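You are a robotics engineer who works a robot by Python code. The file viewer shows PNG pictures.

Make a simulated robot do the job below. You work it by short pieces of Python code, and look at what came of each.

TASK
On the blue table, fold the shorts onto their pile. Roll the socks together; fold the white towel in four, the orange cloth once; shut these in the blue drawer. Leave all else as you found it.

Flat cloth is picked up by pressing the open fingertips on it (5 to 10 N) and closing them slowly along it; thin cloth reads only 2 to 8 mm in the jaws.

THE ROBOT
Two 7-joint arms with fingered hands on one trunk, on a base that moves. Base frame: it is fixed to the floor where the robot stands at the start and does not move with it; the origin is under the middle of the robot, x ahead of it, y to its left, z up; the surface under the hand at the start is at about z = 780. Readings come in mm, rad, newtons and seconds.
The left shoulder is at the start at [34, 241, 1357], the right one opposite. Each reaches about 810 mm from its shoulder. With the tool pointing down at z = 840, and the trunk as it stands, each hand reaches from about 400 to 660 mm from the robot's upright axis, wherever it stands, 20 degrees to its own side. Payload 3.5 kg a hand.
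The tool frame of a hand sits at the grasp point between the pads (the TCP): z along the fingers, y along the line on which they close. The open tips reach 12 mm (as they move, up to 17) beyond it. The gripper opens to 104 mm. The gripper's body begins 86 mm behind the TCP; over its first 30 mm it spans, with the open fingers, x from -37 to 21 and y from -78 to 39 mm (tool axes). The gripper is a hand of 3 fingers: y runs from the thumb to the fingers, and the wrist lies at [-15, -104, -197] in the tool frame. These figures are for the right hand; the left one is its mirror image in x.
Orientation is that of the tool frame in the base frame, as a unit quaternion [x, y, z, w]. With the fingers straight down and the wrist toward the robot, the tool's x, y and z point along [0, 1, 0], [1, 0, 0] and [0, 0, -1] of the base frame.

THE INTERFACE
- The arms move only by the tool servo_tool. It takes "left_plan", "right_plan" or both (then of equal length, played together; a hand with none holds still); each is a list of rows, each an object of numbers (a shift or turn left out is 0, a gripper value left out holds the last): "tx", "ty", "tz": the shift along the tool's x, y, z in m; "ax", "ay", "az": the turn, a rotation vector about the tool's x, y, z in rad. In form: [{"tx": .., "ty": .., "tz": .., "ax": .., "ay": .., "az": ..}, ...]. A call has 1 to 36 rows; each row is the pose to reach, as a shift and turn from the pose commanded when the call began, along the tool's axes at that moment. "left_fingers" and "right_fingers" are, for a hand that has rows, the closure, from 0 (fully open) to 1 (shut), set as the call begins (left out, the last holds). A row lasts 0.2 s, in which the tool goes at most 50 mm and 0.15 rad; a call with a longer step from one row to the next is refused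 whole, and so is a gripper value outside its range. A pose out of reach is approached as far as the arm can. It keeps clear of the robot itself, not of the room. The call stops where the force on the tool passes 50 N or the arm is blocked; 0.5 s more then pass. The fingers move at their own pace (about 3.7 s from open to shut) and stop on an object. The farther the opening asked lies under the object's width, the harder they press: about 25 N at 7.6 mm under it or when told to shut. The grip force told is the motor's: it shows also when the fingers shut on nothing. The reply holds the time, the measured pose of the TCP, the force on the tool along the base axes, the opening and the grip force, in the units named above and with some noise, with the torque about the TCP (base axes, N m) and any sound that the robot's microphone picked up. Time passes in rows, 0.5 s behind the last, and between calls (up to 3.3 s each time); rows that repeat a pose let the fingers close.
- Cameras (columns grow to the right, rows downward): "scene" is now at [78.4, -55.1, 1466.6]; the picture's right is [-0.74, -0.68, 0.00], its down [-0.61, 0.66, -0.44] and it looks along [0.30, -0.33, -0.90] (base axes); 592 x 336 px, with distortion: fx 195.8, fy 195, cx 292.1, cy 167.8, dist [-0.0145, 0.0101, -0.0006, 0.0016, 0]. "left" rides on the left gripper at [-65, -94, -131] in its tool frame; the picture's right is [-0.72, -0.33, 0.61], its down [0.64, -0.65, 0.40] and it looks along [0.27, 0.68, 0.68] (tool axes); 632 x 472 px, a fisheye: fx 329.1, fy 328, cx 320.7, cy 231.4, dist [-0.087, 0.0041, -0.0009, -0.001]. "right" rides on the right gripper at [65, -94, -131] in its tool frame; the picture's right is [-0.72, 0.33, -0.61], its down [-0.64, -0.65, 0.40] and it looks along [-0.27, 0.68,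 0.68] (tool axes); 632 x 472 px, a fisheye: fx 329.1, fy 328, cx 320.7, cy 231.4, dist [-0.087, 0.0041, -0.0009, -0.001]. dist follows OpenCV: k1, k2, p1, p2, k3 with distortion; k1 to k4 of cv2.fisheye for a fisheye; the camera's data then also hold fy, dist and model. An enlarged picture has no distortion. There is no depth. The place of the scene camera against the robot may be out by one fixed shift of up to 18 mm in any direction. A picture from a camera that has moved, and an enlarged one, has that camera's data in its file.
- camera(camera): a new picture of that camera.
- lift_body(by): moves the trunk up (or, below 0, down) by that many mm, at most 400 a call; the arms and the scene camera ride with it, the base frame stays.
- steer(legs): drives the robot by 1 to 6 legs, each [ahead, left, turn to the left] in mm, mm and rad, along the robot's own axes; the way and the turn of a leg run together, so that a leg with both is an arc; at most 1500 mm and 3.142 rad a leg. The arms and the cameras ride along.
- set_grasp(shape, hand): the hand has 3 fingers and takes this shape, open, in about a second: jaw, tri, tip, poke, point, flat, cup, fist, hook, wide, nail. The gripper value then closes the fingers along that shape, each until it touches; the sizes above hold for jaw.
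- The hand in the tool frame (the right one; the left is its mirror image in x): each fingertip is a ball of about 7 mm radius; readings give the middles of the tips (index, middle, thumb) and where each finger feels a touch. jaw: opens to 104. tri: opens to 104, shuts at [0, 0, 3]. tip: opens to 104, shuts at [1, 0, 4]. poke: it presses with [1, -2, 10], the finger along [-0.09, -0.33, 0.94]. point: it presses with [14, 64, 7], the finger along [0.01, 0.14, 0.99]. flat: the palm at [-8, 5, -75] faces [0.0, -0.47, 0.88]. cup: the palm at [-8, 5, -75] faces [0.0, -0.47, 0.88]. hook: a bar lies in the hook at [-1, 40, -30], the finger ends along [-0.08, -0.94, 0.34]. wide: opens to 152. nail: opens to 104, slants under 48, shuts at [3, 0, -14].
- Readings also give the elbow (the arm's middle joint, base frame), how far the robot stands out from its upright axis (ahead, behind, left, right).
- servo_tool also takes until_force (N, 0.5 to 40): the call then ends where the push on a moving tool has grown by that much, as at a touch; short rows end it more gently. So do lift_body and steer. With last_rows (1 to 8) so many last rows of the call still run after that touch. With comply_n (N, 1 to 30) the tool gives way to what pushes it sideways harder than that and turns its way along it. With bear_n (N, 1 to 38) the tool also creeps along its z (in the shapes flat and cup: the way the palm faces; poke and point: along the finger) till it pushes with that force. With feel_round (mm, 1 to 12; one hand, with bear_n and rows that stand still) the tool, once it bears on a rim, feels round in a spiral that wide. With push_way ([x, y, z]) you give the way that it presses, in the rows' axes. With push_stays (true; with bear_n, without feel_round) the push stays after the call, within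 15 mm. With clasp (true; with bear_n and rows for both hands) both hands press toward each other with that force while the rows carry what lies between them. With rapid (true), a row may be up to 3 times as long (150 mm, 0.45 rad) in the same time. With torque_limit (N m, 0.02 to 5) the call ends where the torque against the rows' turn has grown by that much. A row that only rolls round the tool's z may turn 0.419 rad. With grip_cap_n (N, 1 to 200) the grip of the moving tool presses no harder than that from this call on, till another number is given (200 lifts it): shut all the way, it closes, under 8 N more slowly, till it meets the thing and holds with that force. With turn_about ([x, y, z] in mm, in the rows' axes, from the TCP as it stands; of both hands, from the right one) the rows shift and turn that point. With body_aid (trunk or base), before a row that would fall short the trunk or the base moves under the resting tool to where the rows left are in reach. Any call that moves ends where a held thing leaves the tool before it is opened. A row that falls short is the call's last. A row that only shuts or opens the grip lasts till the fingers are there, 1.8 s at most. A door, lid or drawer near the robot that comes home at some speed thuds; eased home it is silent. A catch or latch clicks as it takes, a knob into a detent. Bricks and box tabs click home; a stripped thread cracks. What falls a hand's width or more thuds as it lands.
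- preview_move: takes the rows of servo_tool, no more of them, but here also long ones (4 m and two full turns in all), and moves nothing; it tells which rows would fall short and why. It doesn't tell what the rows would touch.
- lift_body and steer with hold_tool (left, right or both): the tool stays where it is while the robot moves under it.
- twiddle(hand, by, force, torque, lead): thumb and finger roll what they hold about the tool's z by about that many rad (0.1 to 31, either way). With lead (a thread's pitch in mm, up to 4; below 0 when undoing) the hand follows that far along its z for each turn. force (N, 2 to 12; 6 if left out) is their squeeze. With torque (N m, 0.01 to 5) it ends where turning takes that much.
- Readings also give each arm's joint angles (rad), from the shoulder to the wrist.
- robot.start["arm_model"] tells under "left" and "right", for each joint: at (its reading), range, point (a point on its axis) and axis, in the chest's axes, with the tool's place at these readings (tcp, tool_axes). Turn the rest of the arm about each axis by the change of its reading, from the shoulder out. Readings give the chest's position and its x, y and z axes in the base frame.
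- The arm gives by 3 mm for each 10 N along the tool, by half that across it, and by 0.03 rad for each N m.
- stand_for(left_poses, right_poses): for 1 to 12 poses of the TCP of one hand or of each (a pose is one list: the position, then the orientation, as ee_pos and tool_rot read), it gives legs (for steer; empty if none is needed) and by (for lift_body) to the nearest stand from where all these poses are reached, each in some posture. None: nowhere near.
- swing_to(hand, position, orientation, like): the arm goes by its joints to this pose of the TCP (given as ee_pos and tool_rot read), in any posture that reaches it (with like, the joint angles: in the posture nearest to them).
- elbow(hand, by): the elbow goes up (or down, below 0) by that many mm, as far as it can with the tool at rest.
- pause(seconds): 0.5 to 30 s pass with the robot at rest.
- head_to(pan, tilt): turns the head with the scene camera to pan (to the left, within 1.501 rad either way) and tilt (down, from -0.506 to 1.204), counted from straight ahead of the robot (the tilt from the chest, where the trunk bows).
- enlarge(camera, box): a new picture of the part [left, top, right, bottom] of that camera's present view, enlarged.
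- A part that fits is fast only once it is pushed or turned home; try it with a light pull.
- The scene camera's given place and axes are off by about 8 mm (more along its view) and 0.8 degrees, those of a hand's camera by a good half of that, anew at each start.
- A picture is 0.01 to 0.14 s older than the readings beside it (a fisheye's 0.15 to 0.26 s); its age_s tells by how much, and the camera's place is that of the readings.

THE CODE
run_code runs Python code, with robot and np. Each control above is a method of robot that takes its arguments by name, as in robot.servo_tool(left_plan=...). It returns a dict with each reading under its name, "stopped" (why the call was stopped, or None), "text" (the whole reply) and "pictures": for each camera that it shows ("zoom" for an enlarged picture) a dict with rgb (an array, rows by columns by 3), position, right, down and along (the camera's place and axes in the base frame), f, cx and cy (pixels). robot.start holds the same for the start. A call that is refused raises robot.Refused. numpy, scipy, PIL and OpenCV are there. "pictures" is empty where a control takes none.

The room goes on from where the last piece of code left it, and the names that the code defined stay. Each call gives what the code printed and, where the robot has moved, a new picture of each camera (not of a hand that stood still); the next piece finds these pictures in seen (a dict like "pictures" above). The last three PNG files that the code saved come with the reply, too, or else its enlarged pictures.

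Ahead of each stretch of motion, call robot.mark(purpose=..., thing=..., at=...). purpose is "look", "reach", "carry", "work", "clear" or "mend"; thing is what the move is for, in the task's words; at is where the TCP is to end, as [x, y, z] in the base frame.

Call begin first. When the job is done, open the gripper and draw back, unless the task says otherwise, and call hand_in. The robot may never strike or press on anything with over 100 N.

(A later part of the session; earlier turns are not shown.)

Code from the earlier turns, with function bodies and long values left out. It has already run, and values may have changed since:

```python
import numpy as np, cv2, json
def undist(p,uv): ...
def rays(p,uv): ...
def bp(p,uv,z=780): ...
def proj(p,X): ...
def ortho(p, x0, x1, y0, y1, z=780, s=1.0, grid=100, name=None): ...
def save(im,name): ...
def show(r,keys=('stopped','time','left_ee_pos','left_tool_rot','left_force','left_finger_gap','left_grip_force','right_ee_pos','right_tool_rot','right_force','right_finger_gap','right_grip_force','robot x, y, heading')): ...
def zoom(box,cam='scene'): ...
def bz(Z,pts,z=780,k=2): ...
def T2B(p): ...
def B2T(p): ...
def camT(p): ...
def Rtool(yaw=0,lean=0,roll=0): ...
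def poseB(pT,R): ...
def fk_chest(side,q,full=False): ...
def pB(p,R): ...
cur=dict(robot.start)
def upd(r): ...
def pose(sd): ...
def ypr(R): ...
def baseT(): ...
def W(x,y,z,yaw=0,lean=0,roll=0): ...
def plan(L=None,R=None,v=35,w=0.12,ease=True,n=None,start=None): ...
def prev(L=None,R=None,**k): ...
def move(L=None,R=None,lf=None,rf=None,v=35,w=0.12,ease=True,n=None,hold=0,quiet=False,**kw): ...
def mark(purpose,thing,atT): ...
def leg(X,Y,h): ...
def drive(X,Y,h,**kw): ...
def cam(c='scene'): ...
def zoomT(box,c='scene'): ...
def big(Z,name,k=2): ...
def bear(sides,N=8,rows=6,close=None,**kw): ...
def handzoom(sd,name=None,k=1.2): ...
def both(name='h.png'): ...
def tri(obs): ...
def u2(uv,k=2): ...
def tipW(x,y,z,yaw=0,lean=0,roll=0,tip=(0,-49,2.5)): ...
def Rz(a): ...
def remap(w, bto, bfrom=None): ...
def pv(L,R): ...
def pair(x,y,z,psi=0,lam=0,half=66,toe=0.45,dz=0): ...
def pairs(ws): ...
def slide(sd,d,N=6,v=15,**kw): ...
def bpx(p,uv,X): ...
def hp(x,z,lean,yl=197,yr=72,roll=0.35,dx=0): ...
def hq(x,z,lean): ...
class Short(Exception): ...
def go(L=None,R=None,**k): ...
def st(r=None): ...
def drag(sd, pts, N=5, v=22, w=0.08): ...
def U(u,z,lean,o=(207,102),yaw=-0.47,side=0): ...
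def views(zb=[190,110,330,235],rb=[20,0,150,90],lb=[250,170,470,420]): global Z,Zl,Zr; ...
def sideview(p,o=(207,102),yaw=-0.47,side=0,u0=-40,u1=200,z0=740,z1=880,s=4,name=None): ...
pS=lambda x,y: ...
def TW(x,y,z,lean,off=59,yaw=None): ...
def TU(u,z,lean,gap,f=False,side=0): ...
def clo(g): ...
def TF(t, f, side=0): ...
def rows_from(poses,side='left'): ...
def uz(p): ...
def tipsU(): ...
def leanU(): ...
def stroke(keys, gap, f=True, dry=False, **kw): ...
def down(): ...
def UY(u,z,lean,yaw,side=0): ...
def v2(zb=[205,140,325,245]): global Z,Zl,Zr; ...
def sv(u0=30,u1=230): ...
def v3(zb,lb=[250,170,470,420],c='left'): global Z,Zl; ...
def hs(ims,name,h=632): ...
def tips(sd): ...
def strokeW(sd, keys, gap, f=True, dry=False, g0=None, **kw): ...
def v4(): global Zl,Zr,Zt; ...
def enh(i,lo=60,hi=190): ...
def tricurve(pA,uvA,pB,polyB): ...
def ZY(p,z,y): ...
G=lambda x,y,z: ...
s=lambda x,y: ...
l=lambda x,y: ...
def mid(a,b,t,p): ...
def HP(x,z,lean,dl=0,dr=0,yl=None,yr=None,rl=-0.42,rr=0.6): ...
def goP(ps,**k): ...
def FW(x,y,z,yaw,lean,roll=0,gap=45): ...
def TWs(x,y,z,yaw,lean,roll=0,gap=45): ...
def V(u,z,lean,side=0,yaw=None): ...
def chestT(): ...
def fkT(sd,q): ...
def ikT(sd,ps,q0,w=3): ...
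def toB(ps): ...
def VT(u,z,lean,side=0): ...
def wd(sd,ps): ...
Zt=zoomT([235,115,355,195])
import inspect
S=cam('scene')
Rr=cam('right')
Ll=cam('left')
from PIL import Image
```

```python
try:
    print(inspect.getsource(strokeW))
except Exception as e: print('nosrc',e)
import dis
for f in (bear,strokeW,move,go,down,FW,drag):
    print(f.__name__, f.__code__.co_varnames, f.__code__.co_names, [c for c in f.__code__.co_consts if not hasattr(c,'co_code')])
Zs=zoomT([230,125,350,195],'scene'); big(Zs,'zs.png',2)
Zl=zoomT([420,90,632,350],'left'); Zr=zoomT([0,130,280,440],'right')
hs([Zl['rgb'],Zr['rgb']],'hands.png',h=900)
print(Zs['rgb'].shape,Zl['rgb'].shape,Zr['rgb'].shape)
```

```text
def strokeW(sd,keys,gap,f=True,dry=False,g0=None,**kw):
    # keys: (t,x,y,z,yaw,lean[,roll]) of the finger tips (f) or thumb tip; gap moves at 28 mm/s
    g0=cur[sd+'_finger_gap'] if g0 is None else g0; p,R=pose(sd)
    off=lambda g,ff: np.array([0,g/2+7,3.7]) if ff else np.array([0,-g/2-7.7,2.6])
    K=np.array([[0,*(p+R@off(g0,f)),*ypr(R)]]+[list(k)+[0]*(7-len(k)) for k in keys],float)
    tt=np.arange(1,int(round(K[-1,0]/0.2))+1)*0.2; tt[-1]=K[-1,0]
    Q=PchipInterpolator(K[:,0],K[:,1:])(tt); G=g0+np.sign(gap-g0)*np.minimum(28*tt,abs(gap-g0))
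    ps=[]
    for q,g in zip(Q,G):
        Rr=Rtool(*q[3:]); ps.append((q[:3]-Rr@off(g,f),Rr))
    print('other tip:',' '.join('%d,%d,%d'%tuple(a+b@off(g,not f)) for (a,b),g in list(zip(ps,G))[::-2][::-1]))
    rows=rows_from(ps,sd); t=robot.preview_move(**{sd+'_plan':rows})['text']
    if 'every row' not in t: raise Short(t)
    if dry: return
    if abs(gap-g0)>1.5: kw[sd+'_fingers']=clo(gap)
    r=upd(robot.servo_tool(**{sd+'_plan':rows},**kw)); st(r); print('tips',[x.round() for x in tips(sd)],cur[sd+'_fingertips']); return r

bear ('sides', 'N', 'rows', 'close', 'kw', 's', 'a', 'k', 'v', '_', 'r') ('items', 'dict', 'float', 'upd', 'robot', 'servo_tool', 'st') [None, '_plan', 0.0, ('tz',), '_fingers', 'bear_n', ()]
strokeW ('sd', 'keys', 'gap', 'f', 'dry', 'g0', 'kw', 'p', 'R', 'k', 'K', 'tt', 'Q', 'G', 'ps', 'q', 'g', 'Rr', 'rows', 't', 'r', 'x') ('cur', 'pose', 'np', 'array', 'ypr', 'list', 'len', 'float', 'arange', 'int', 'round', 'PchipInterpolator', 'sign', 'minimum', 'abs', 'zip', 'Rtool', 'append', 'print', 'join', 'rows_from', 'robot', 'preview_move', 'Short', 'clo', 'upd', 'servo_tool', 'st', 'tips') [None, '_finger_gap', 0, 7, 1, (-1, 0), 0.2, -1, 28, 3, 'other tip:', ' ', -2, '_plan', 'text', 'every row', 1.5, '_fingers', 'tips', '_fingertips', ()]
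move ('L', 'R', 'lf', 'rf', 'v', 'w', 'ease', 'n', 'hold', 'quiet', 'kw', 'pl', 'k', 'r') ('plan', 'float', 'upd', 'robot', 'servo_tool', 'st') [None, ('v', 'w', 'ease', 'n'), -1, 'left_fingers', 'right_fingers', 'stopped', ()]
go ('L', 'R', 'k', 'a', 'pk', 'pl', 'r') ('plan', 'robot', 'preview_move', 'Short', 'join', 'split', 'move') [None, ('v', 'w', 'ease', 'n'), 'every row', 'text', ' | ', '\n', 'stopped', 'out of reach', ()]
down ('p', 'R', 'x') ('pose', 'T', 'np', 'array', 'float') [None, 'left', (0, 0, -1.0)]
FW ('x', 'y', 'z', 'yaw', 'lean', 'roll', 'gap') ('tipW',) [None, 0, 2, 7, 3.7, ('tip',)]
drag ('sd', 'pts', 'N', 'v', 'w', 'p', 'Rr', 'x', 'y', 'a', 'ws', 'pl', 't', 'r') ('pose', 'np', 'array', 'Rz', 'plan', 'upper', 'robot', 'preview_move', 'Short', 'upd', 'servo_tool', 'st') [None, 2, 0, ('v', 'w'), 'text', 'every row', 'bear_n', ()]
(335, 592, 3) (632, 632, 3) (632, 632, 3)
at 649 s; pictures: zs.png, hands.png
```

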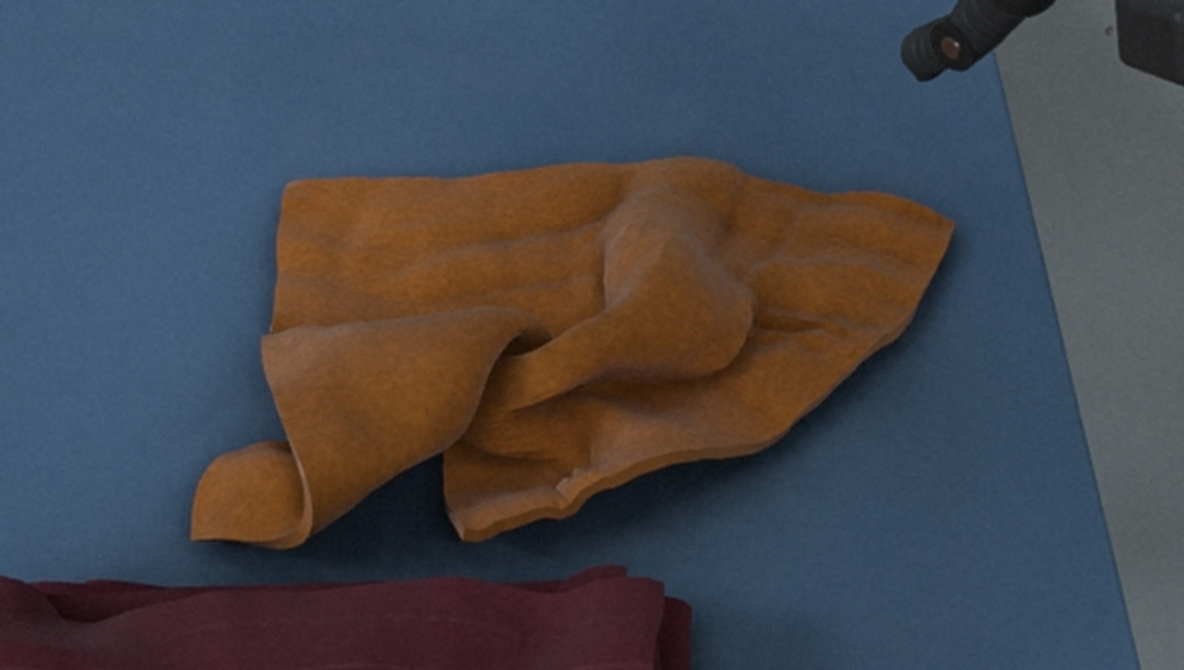

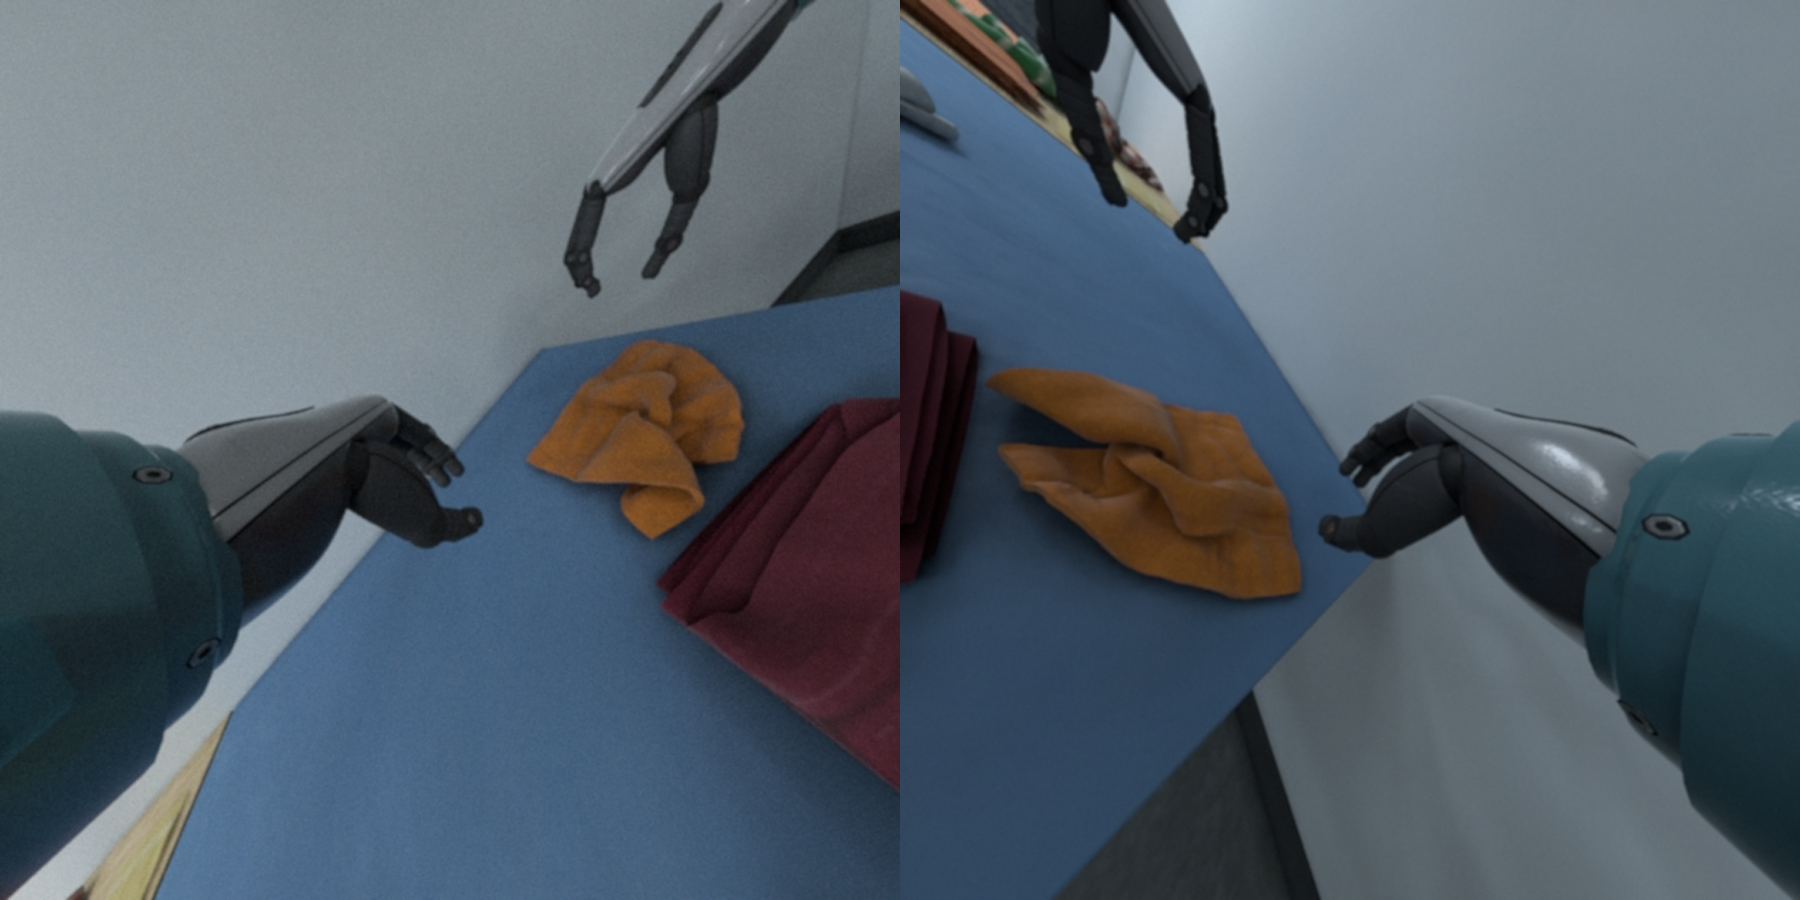

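```python
ol=ortho(Ll,540,820,-820,-480,z=786,s=2.5,grid=50,name='ol.png')
orr=ortho(Rr,540,820,-820,-480,z=786,s=2.5,grid=50,name='or.png')
os_=ortho(Zs,540,820,-820,-480,z=786,s=2.5,grid=50,name='os.png')
print(tri([(Ll,(435.4,244.2)),(Rr,(161.3,183.7))]), bp(Ll,(435.4,244.2),786), bp(Rr,(254.7,416.7),786))
for sd,y in (('left',-545),('right',-760)):
    for lean in (0,0.1,0.2,0.3):
        print(sd,lean,wd(sd,W(725,y,793,0,lean,0)))
```

```text
(array([ 737.1, -526. ,  793.1]), [1.1, 1.1]) [[ 746.15545053 -528.17035625  786.        ]] [[ 720.00684782 -777.97129085  786.        ]]
left 0 572
left 0.1 556
left 0.2 543
left 0.3 532
right 0 572
right 0.1 556
right 0.2 543
right 0.3 531
at 649 s; pictures: ol.png, or.png, os.png
```

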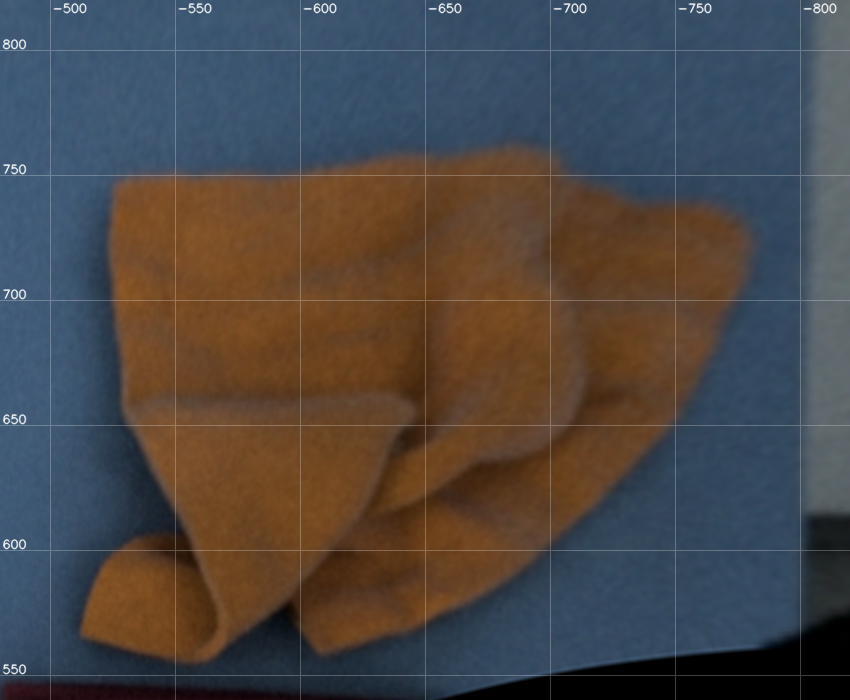

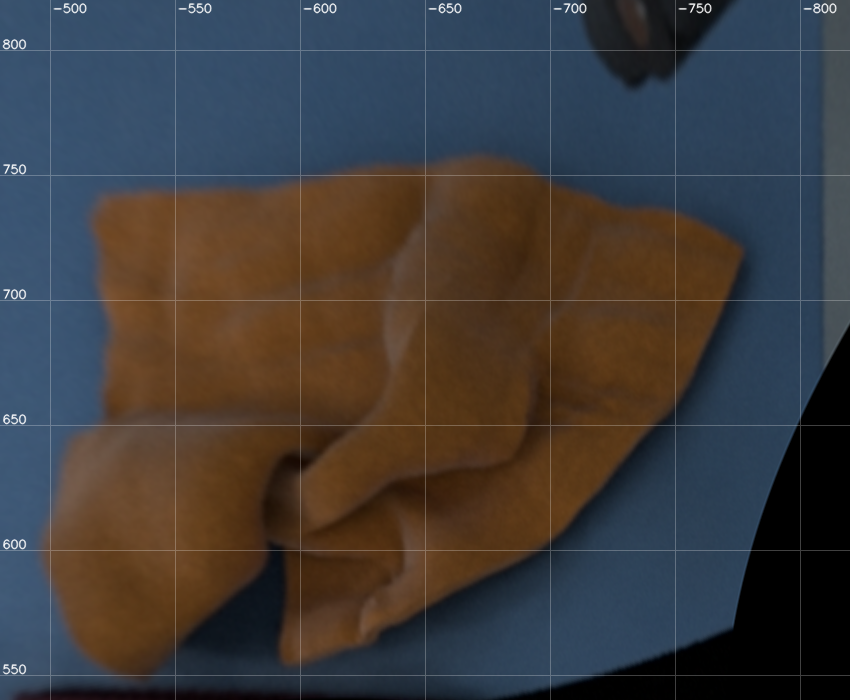

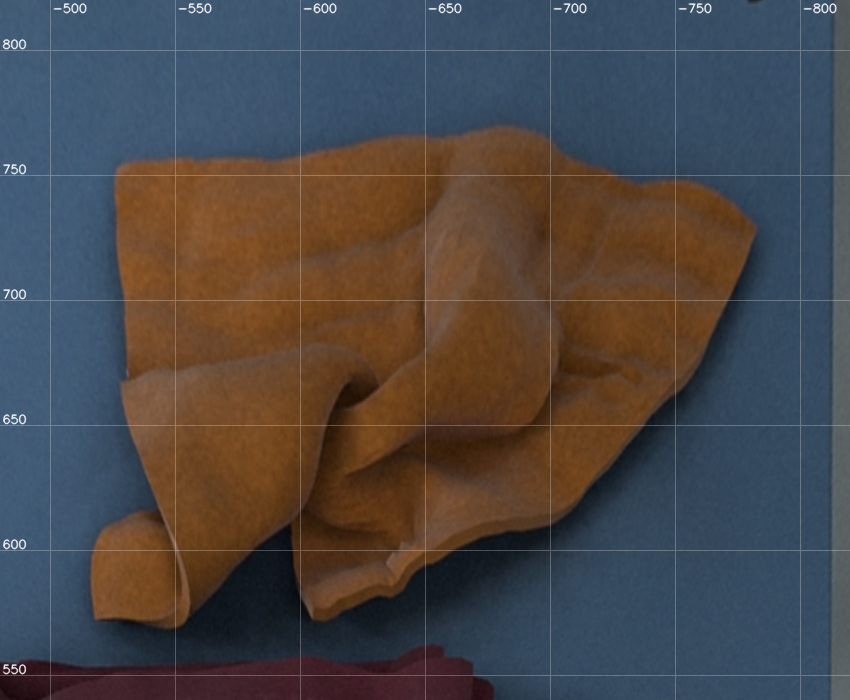

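```python
print(cur['text'][-1800:])
def tipsof(sd,ps,g):
    p,R=ps; s=1 if sd=='right' else -1
    return [ (p+R@np.array(o)).round(1) for o in ([6*s,g/2+7,3.5],[-11*s,g/2+7,4],[0,-g/2-7.7,2.6],[65*s,-94,-131])]
PL=FW(737,-548,792,-0.08,0.03,-0.12,42); PR=FW(722,-753,792,-0.2,0.03,0.12,42)
print(tipsof('left',PL,42)); print(tipsof('right',PR,42)); print(wd('left',PL),wd('right',PR))
print(pv([PL],[PR]))
```

```text
time: 649.4
left_ee_pos: [434.0, -623.9, 939.3]
left_tool_rot: [0.888, 0.434, 0.066, 0.134]
left_force: [0.2, 0.4, -0.5]
left_ft_torque: [-0.07, -0.04, -0.04]
left_finger_gap: 30.8
left_grip_force: 0.1
left_shape: jaw
left_fingertips: [[-5.8, 22.1, 4.3], [9.6, 21.8, 3.6], [-1.0, -22.6, 3.0]]
left_joint angles: [1.588, 0.942, -1.332, 1.799, 0.909, -0.88, 0.714]
left_elbow: [190.0, -268.0, 1072.0]
right_ee_pos: [396.6, -926.7, 910.1]
right_tool_rot: [0.579, 0.791, 0.158, 0.12]
right_force: [0.7, 0.2, 1.9]
right_ft_torque: [-0.08, 0.27, 0.02]
right_finger_gap: 37.2
right_grip_force: 0.1
right_shape: jaw
right_fingertips: [[6.1, 25.0, 4.9], [-10.9, 25.4, 4.2], [0.2, -25.6, 3.0]]
right_joint angles: [1.304, 0.408, -0.89, 1.297, 1.002, -0.812, -0.017]
right_elbow: [-31.0, -1048.0, 988.0]
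trunk travel left (down, up): [-204.0, 550.0]
robot x, y, heading: [-249.2, -605.5, -0.354]
stands out: [770.0, 240.0, 540.0, 420.0]
chest position: [-176.0, -631.3, 1109.9]
chest axes: [[0.9155, -0.3388, -0.217], [0.347, 0.9379, -0.0002], [0.2036, -0.0751, 0.9762]]
head pan, tilt: [-0.002, 0.801]
[array([ 736.5, -553.9,  792.9]), array([ 737.9, -537.2,  790.4]), array([ 680.5, -543.3,  791.4]), array([ 607.3, -586.2,  929.8])]
[array([ 723.2, -747.2,  792.9]), array([ 719.9, -763.7,  790.4]), array([ 666.4, -741.9,  791.4]), array([ 607.9, -680.5,  929.8])]
550 536
every row is in reach
at 649 s; pictures: scene
```

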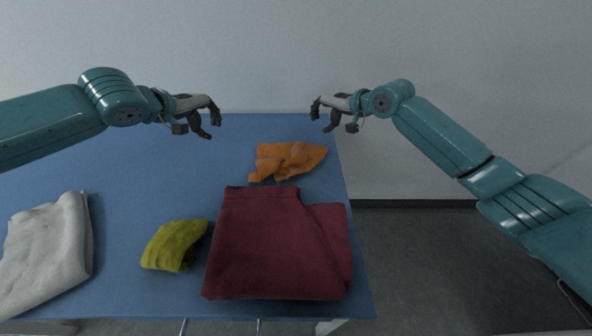

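```python
mark('reach','orange cloth',(708,-546,795))
PL=FW(737,-547,812,-0.08,0.02,-0.06,44); PR=FW(722,-753,812,-0.22,0.02,0.06,44)
print(wd('left',PL),wd('right',PR))
a=mid(pose('left'),PL,0.7,(700,-525,870)); b=mid(pose('right'),PR,0.7,(697,-748,862))
go([a,PL],[b,PR],v=32,w=0.11,lf=clo(44),rf=clo(44))
Ll=cam('left'); Rr=cam('right')
Zl=zoomT([280,200,480,400],'left'); Zr=zoomT([150,200,350,400],'right')
hs([Zl['rgb'],Zr['rgb']],'hands.png',h=800)
print([x.round() for x in tips('left')],[x.round() for x in tips('right')])
```

```text
547 538
l [ 708.1 -544.8  814.7] ypr [-0.08  0.02 -0.06] F [-0.2 -0.2 -0.1] gap 42.9 grip 0.0 elb [ 365. -364. 1035.] | r [ 693.3 -746.8  814.7] ypr [-0.22  0.02  0.06] F [0.9 1.  0.5] gap 43.7 grip 0.1 elb [ 351. -906.  980.]
   base [ -22.44 -654.67    0.  ] chest z 1109.9 t 652.1
[array([ 678., -543.,  811.]), array([ 737., -547.,  812.])] [array([ 664., -740.,  811.]), array([ 721., -753.,  811.])]
at 652 s; pictures: scene, right, left, hands.png
```

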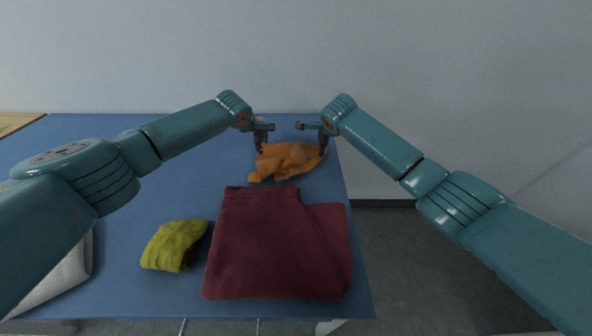

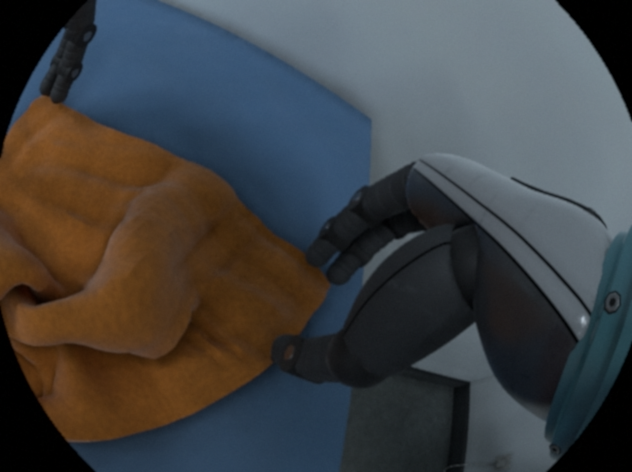

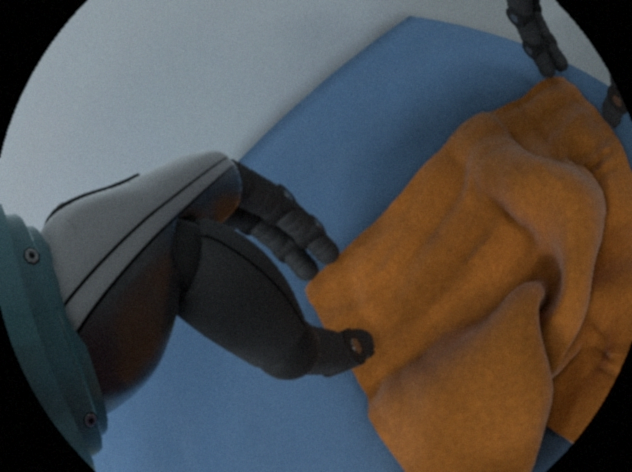

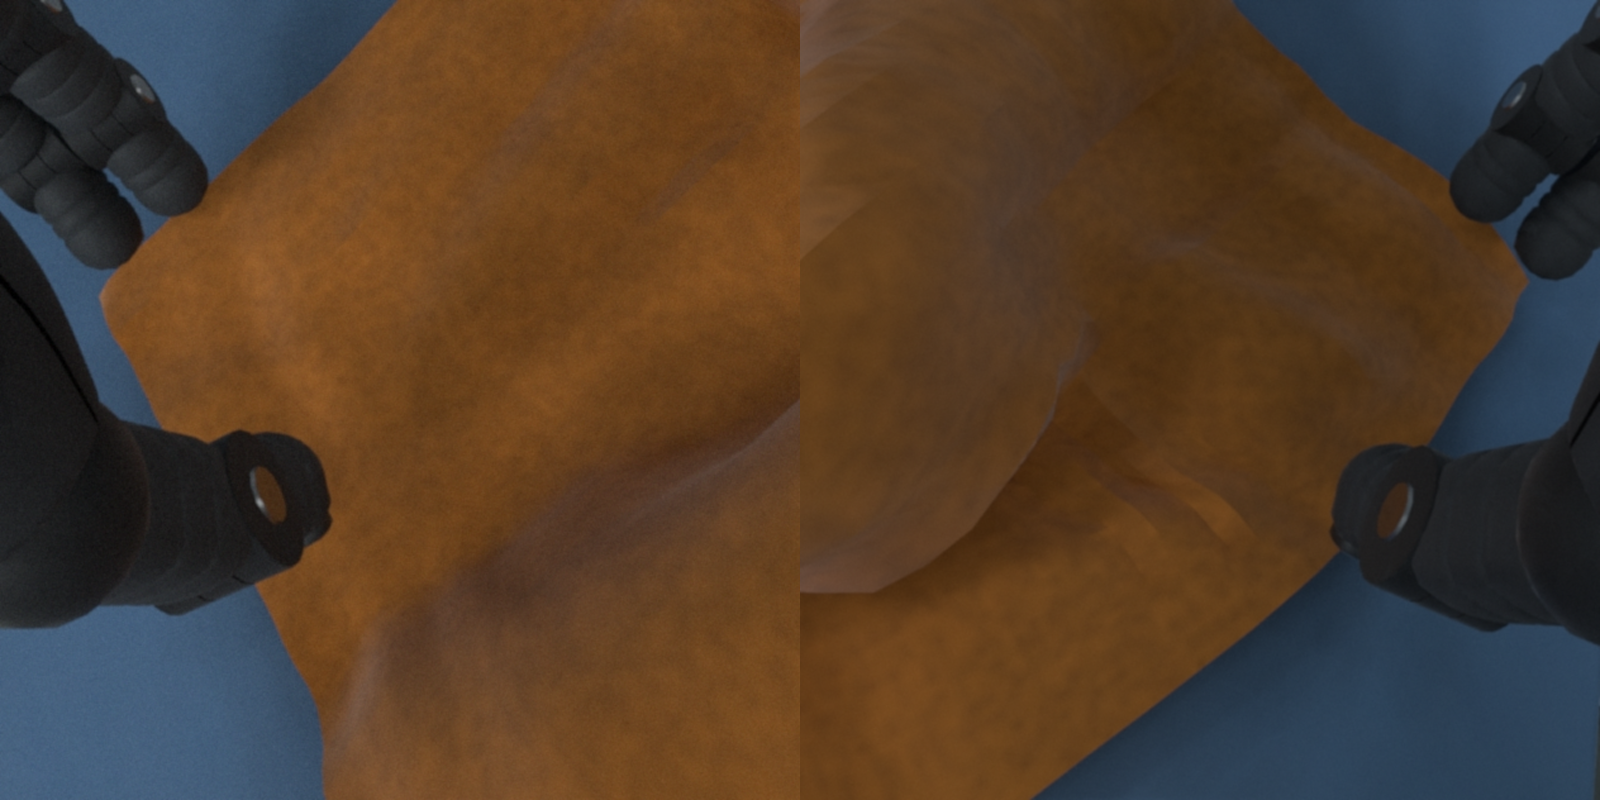

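```python
import cv2
def spots(Z,sd,ps,g,z=785):
    im=np.ascontiguousarray(Z['rgb']).copy()
    for q in tipsof(sd,ps,g)[:3]:
        for zz,c in ((z,(0,255,0)),(z+7,(255,255,0))):
            uv=np.array(proj(Z,[q[0],q[1],zz])).ravel()
            cv2.circle(im,(int(uv[0]),int(uv[1])),4,c,-1)
    return im
hs([spots(Zl,'left',pose('left'),43),spots(Zr,'right',pose('right'),43)],'hands.png',h=800)
k=632/800
for z in (785,790,795):
    print(z,bp(Zl,(100*k,293*k),z).round(),bp(Zr,(727*k,283*k),z).round(), bp(Zl,(210*k,180*k),z).round(),bp(Zr,(650*k,178*k),z).round(),bp(Zr,(560*k,545*k),z).round())
print(tri([(Zl,(100*k,293*k)),(Rr,(43,96))]))
```

```text
785 [[ 746. -522.  785.]] [[ 723. -775.  785.]] [[ 750. -556.  785.]] [[ 739. -752.  785.]] [[ 661. -750.  785.]]
790 [[ 742. -524.  790.]] [[ 720. -772.  790.]] [[ 745. -557.  790.]] [[ 735. -749.  790.]] [[ 660. -747.  790.]]
795 [[ 738. -526.  795.]] [[ 717. -769.  795.]] [[ 741. -558.  795.]] [[ 731. -747.  795.]] [[ 658. -745.  795.]]
(array([ 729.6, -530.3,  803.7]), [0.6, 0.6])
at 652 s; pictures: hands.png
```

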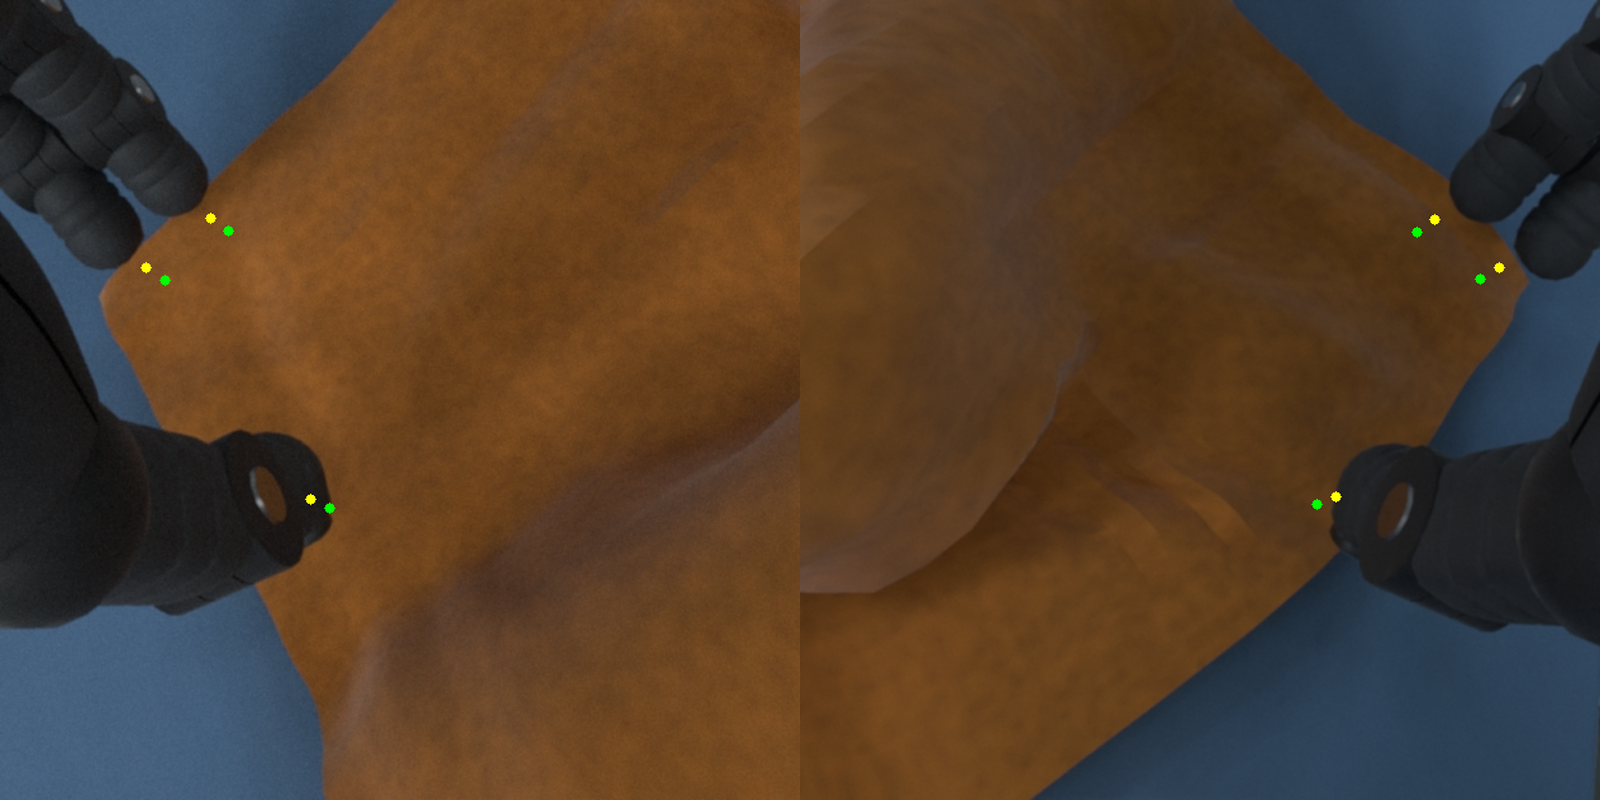

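```python
PL=FW(737,-548,793,-0.08,0.02,-0.05,44); PR=FW(723,-750,793,-0.24,0.02,0.05,44)
go([PL],[PR],v=12,ease=False)
bear(['left','right'],7,5)
print(cur['left_fingertips'],cur['right_fingertips'],[ (k,cur[k]) for k in cur if 'touch' in k])
```

```text
l [ 708.  -546.1  796.5] ypr [-0.08  0.02 -0.06] F [-0.3  0.4  0.7] gap 42.9 grip 0.0 elb [ 364. -370. 1027.] | r [ 694.6 -743.1  796.1] ypr [-0.24  0.02  0.05] F [ 1.  -0.1  2. ] gap 43.7 grip 0.0 elb [ 350. -894.  977.]
   base [ -22.44 -654.67    0.  ] chest z 1110.0 t 653.7
l [ 707.9 -546.3  794.8] ypr [-0.08  0.02 -0.05] F [-0.2  0.6  5.5] gap 44.5 grip 0.1 elb [ 364. -371. 1026.] | r [ 694.9 -742.8  794.9] ypr [-0.24  0.02  0.05] F [ 0.6 -0.2  5.5] gap 45.6 grip 0.0 elb [ 349. -893.  977.]
   base [ -22.44 -654.67    0.  ] chest z 1110.0 t 655.3
[[-6.3, 30.1, 4.9], [11.1, 28.9, 3.3], [-0.7, -30.7, 2.1]] [[5.7, 29.3, 3.3], [-11.0, 29.0, 2.6], [-0.3, -29.8, 1.7]] []
at 655 s; pictures: scene, right, left
```

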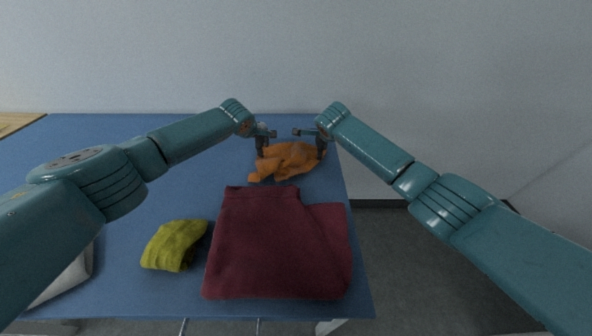

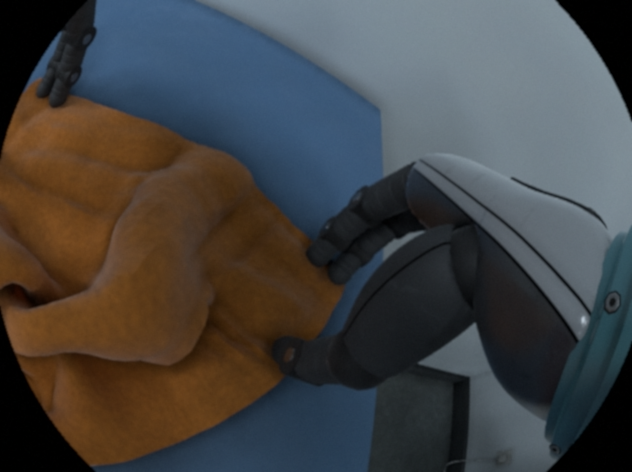

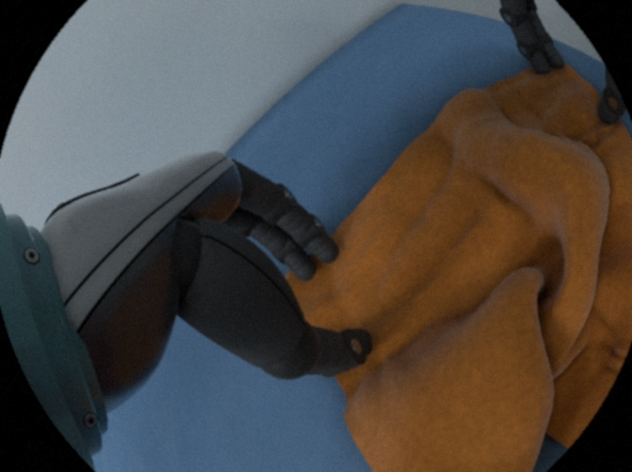

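```python
print([l for l in cur['text'].split('\n') if 'touch' in l or 'feel' in l])
bear(['left','right'],8,11,close=1.0)
print([l for l in cur['text'].split('\n') if 'touch' in l or 'feel' in l or 'fingertips' in l])
Zl=zoomT([260,200,460,400],'left'); Zr=zoomT([170,200,370,400],'right')
hs([Zl['rgb'],Zr['rgb']],'hands.png',h=800)
```

```text
[]
l [ 708.1 -547.2  795.5] ypr [-0.08  0.02 -0.05] F [ 0.1 -0.6  8. ] gap 0.0 grip 25.6 elb [ 364. -373. 1026.] | r [ 694.8 -742.4  795.1] ypr [-0.24  0.02  0.05] F [1.  0.1 7.9] gap 0.0 grip 24.9 elb [ 349. -892.  977.]
   base [ -22.44 -654.67    0.  ] chest z 1110.1 t 659.6
['left_fingertips: [[-6.4, 3.9, 5.3], [13.3, 1.2, 4.3], [0.0, -13.9, 4.2]]', 'right_fingertips: [[6.5, 2.1, 4.6], [-12.8, 0.7, 2.8], [1.6, -14.7, 3.4]]']
at 660 s; pictures: scene, right, left, hands.png
```

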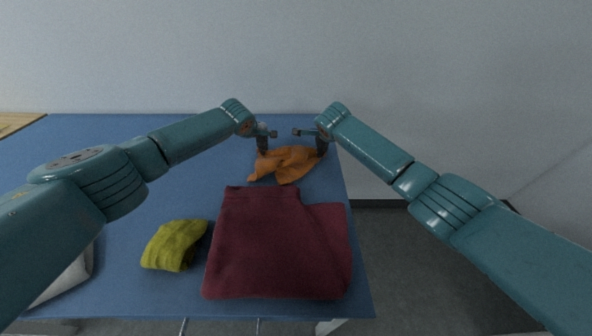

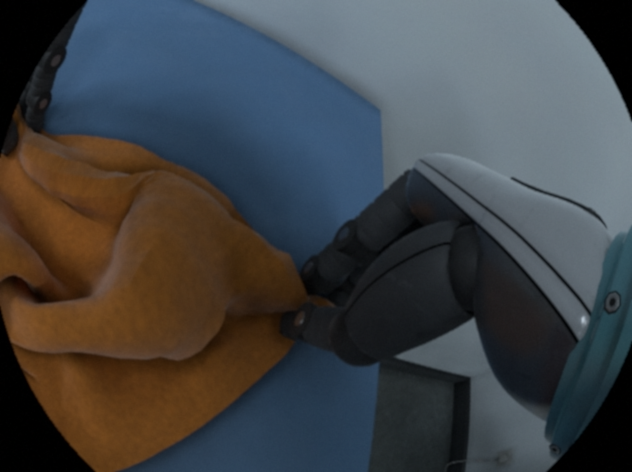

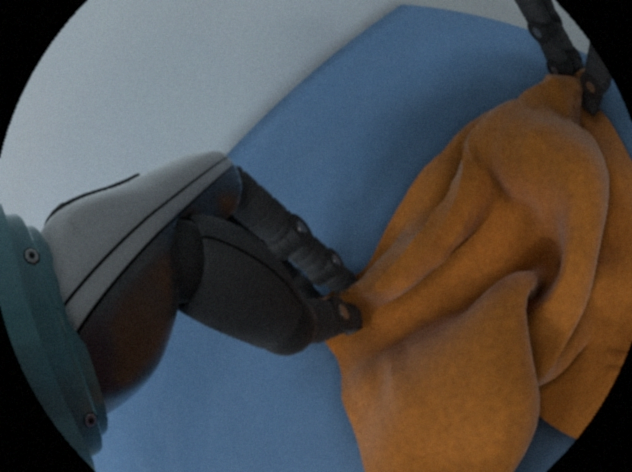

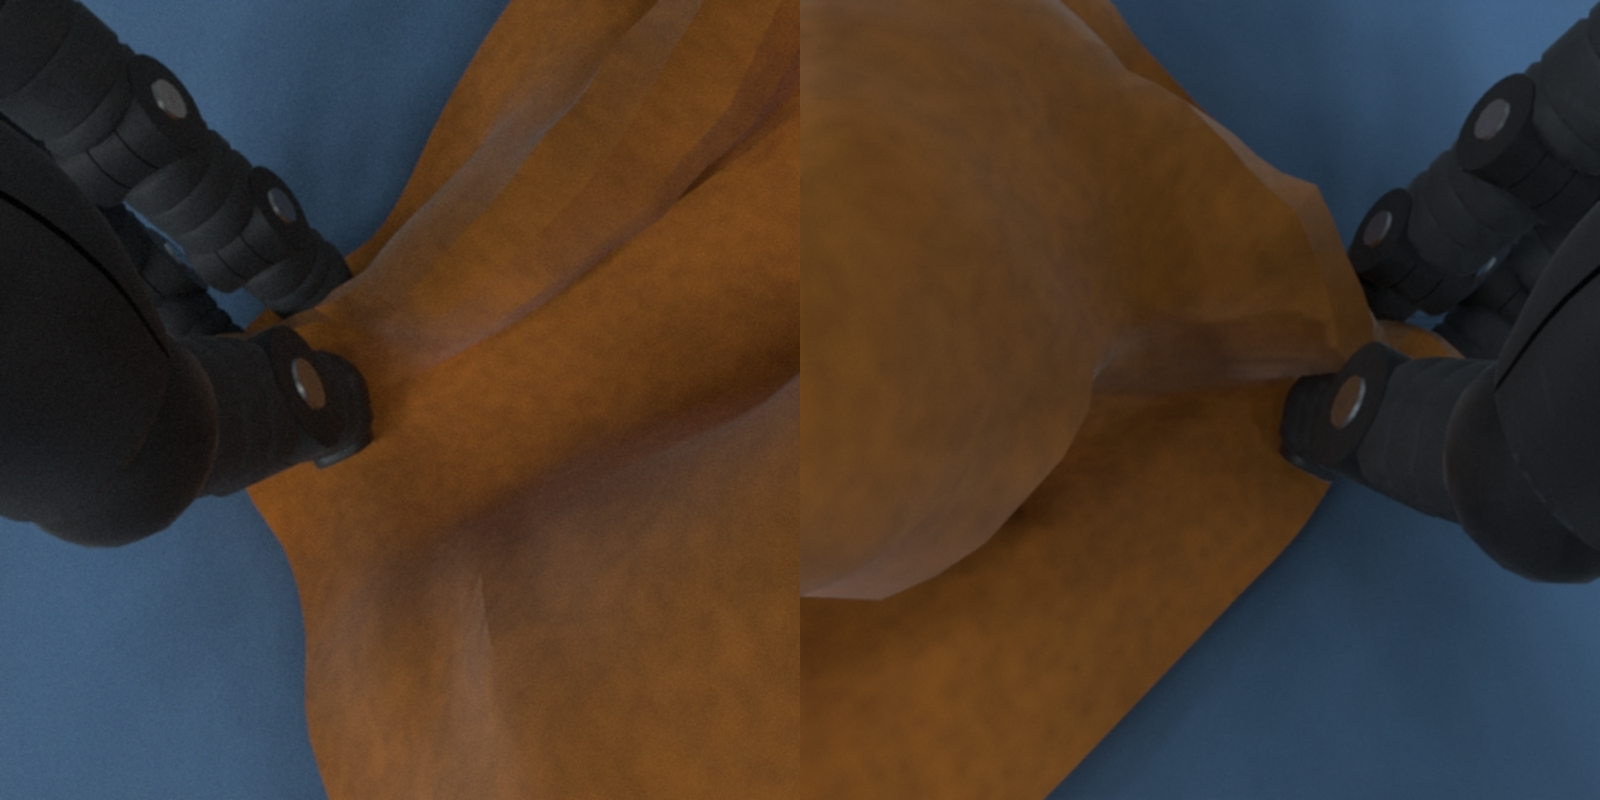

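```python
mark('carry','orange cloth',(665,-540,1140))
L=[W(708,-545,830,-0.07,0.03,-0.05),W(700,-541,960,-0.04,0.10,-0.08),W(672,-539,1140,0,0.2,-0.12)]
R=[W(696,-745,830,-0.21,0.03,0.05),W(695,-753,960,-0.1,0.10,0.08),W(672,-757,1140,0,0.2,0.12)]
print([ (wd('left',a),wd('right',b)) for a,b in zip(L,R)])
go(L,R,v=28,w=0.08,hold=2)
S=cam('scene'); Image.fromarray(S['rgb']).resize((1184,672),Image.LANCZOS).save('scene.png')
```

```text
[(542, 537), (514, 511), (507, 508)]
l [ 672.6 -539.1 1135.7] ypr [-0.01  0.19 -0.12] F [ 0.4 -2.8 -0.9] gap 0.0 grip 25.2 elb [ 356. -327. 1175.] | r [ 672.9 -755.  1136. ] ypr [0.   0.19 0.11] F [0.5 4.  0.5] gap 0.0 grip 24.8 elb [ 376. -928. 1119.]
   base [ -22.44 -654.67    0.  ] chest z 1109.7 t 663.1
at 664 s; pictures: scene, right, left, scene.png
```

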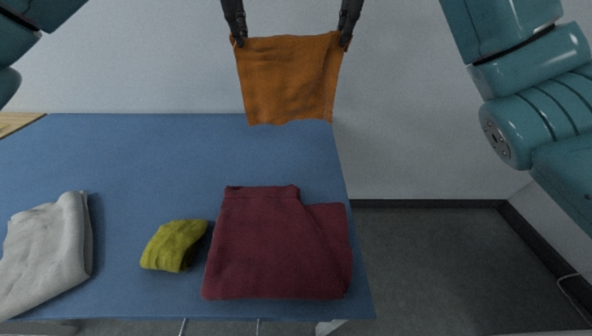

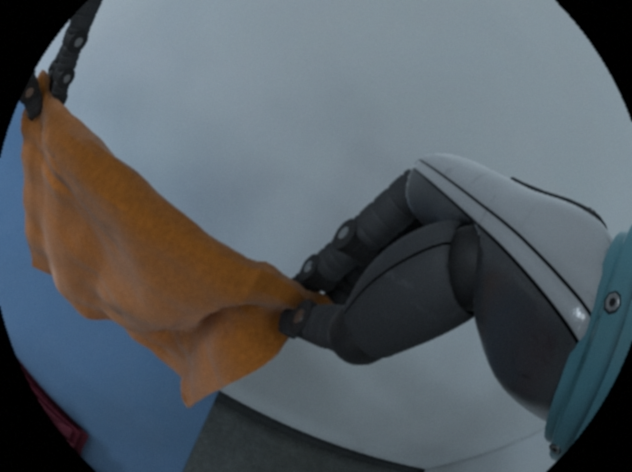

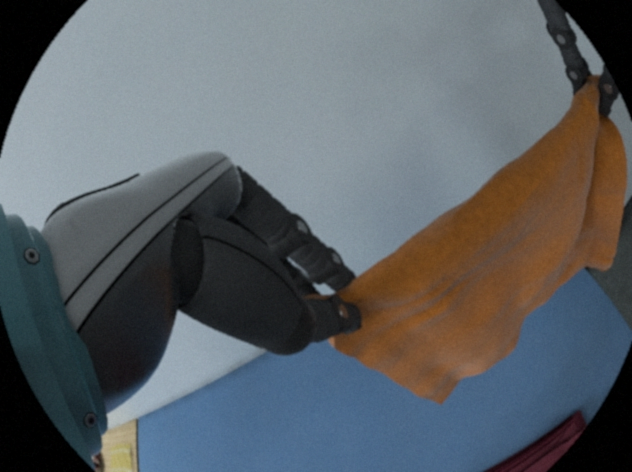

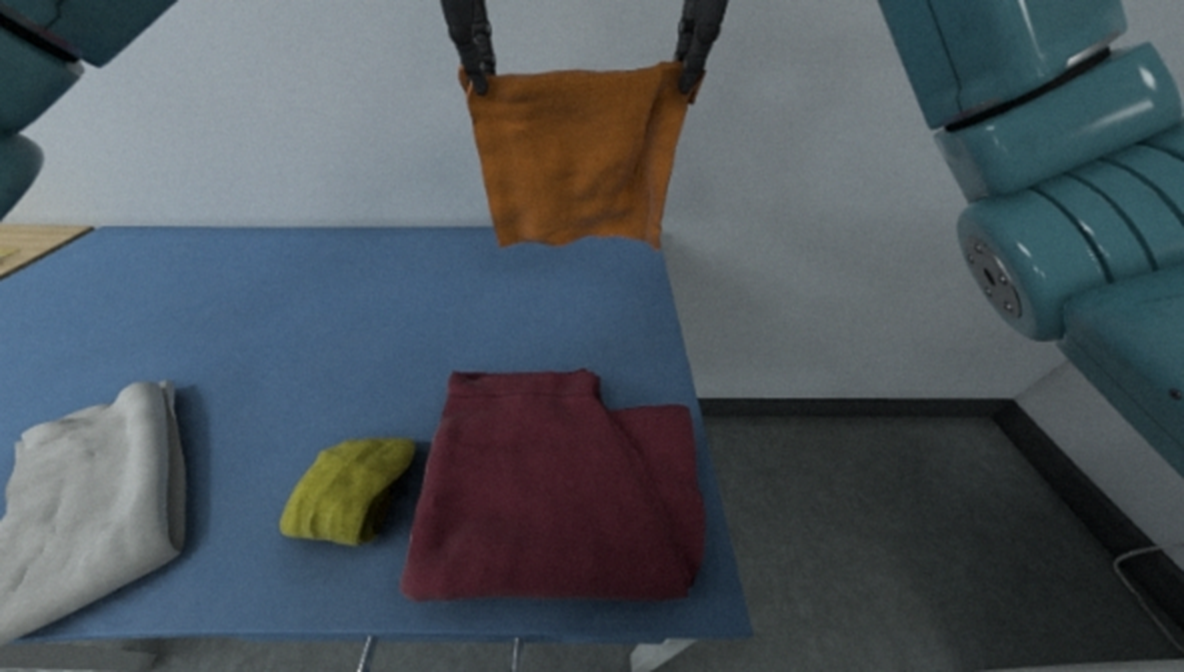

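```python
Ll=cam('left'); Rr=cam('right')
Zs=zoomT([200,10,380,140],'scene'); big(Zs,'zs.png',2)
print(tri([(S,(250,122.5)),(Ll,(442,402)),(Rr,(33,265))]))
print(tri([(S,(330,124)),(Ll,(610,268)),(Rr,(187,405))]))
Zl=zoomT([290,230,410,370],'left'); Zr=zoomT([230,230,350,370],'right')
Zl2=zoomT([550,50,632,150],'left'); Zr2=zoomT([0,50,82,150],'right')
hs([Zl['rgb'],Zr['rgb'],Zl2['rgb'],Zr2['rgb']],'hands.png',h=470)
```

```text
(array([ 642.2, -537.9,  950. ]), [2.4, 3.4, 2.6])
(array([ 633.8, -752.7,  951.7]), [1.6, 1.8, 3.2])
at 668 s; pictures: zs.png, hands.png
```

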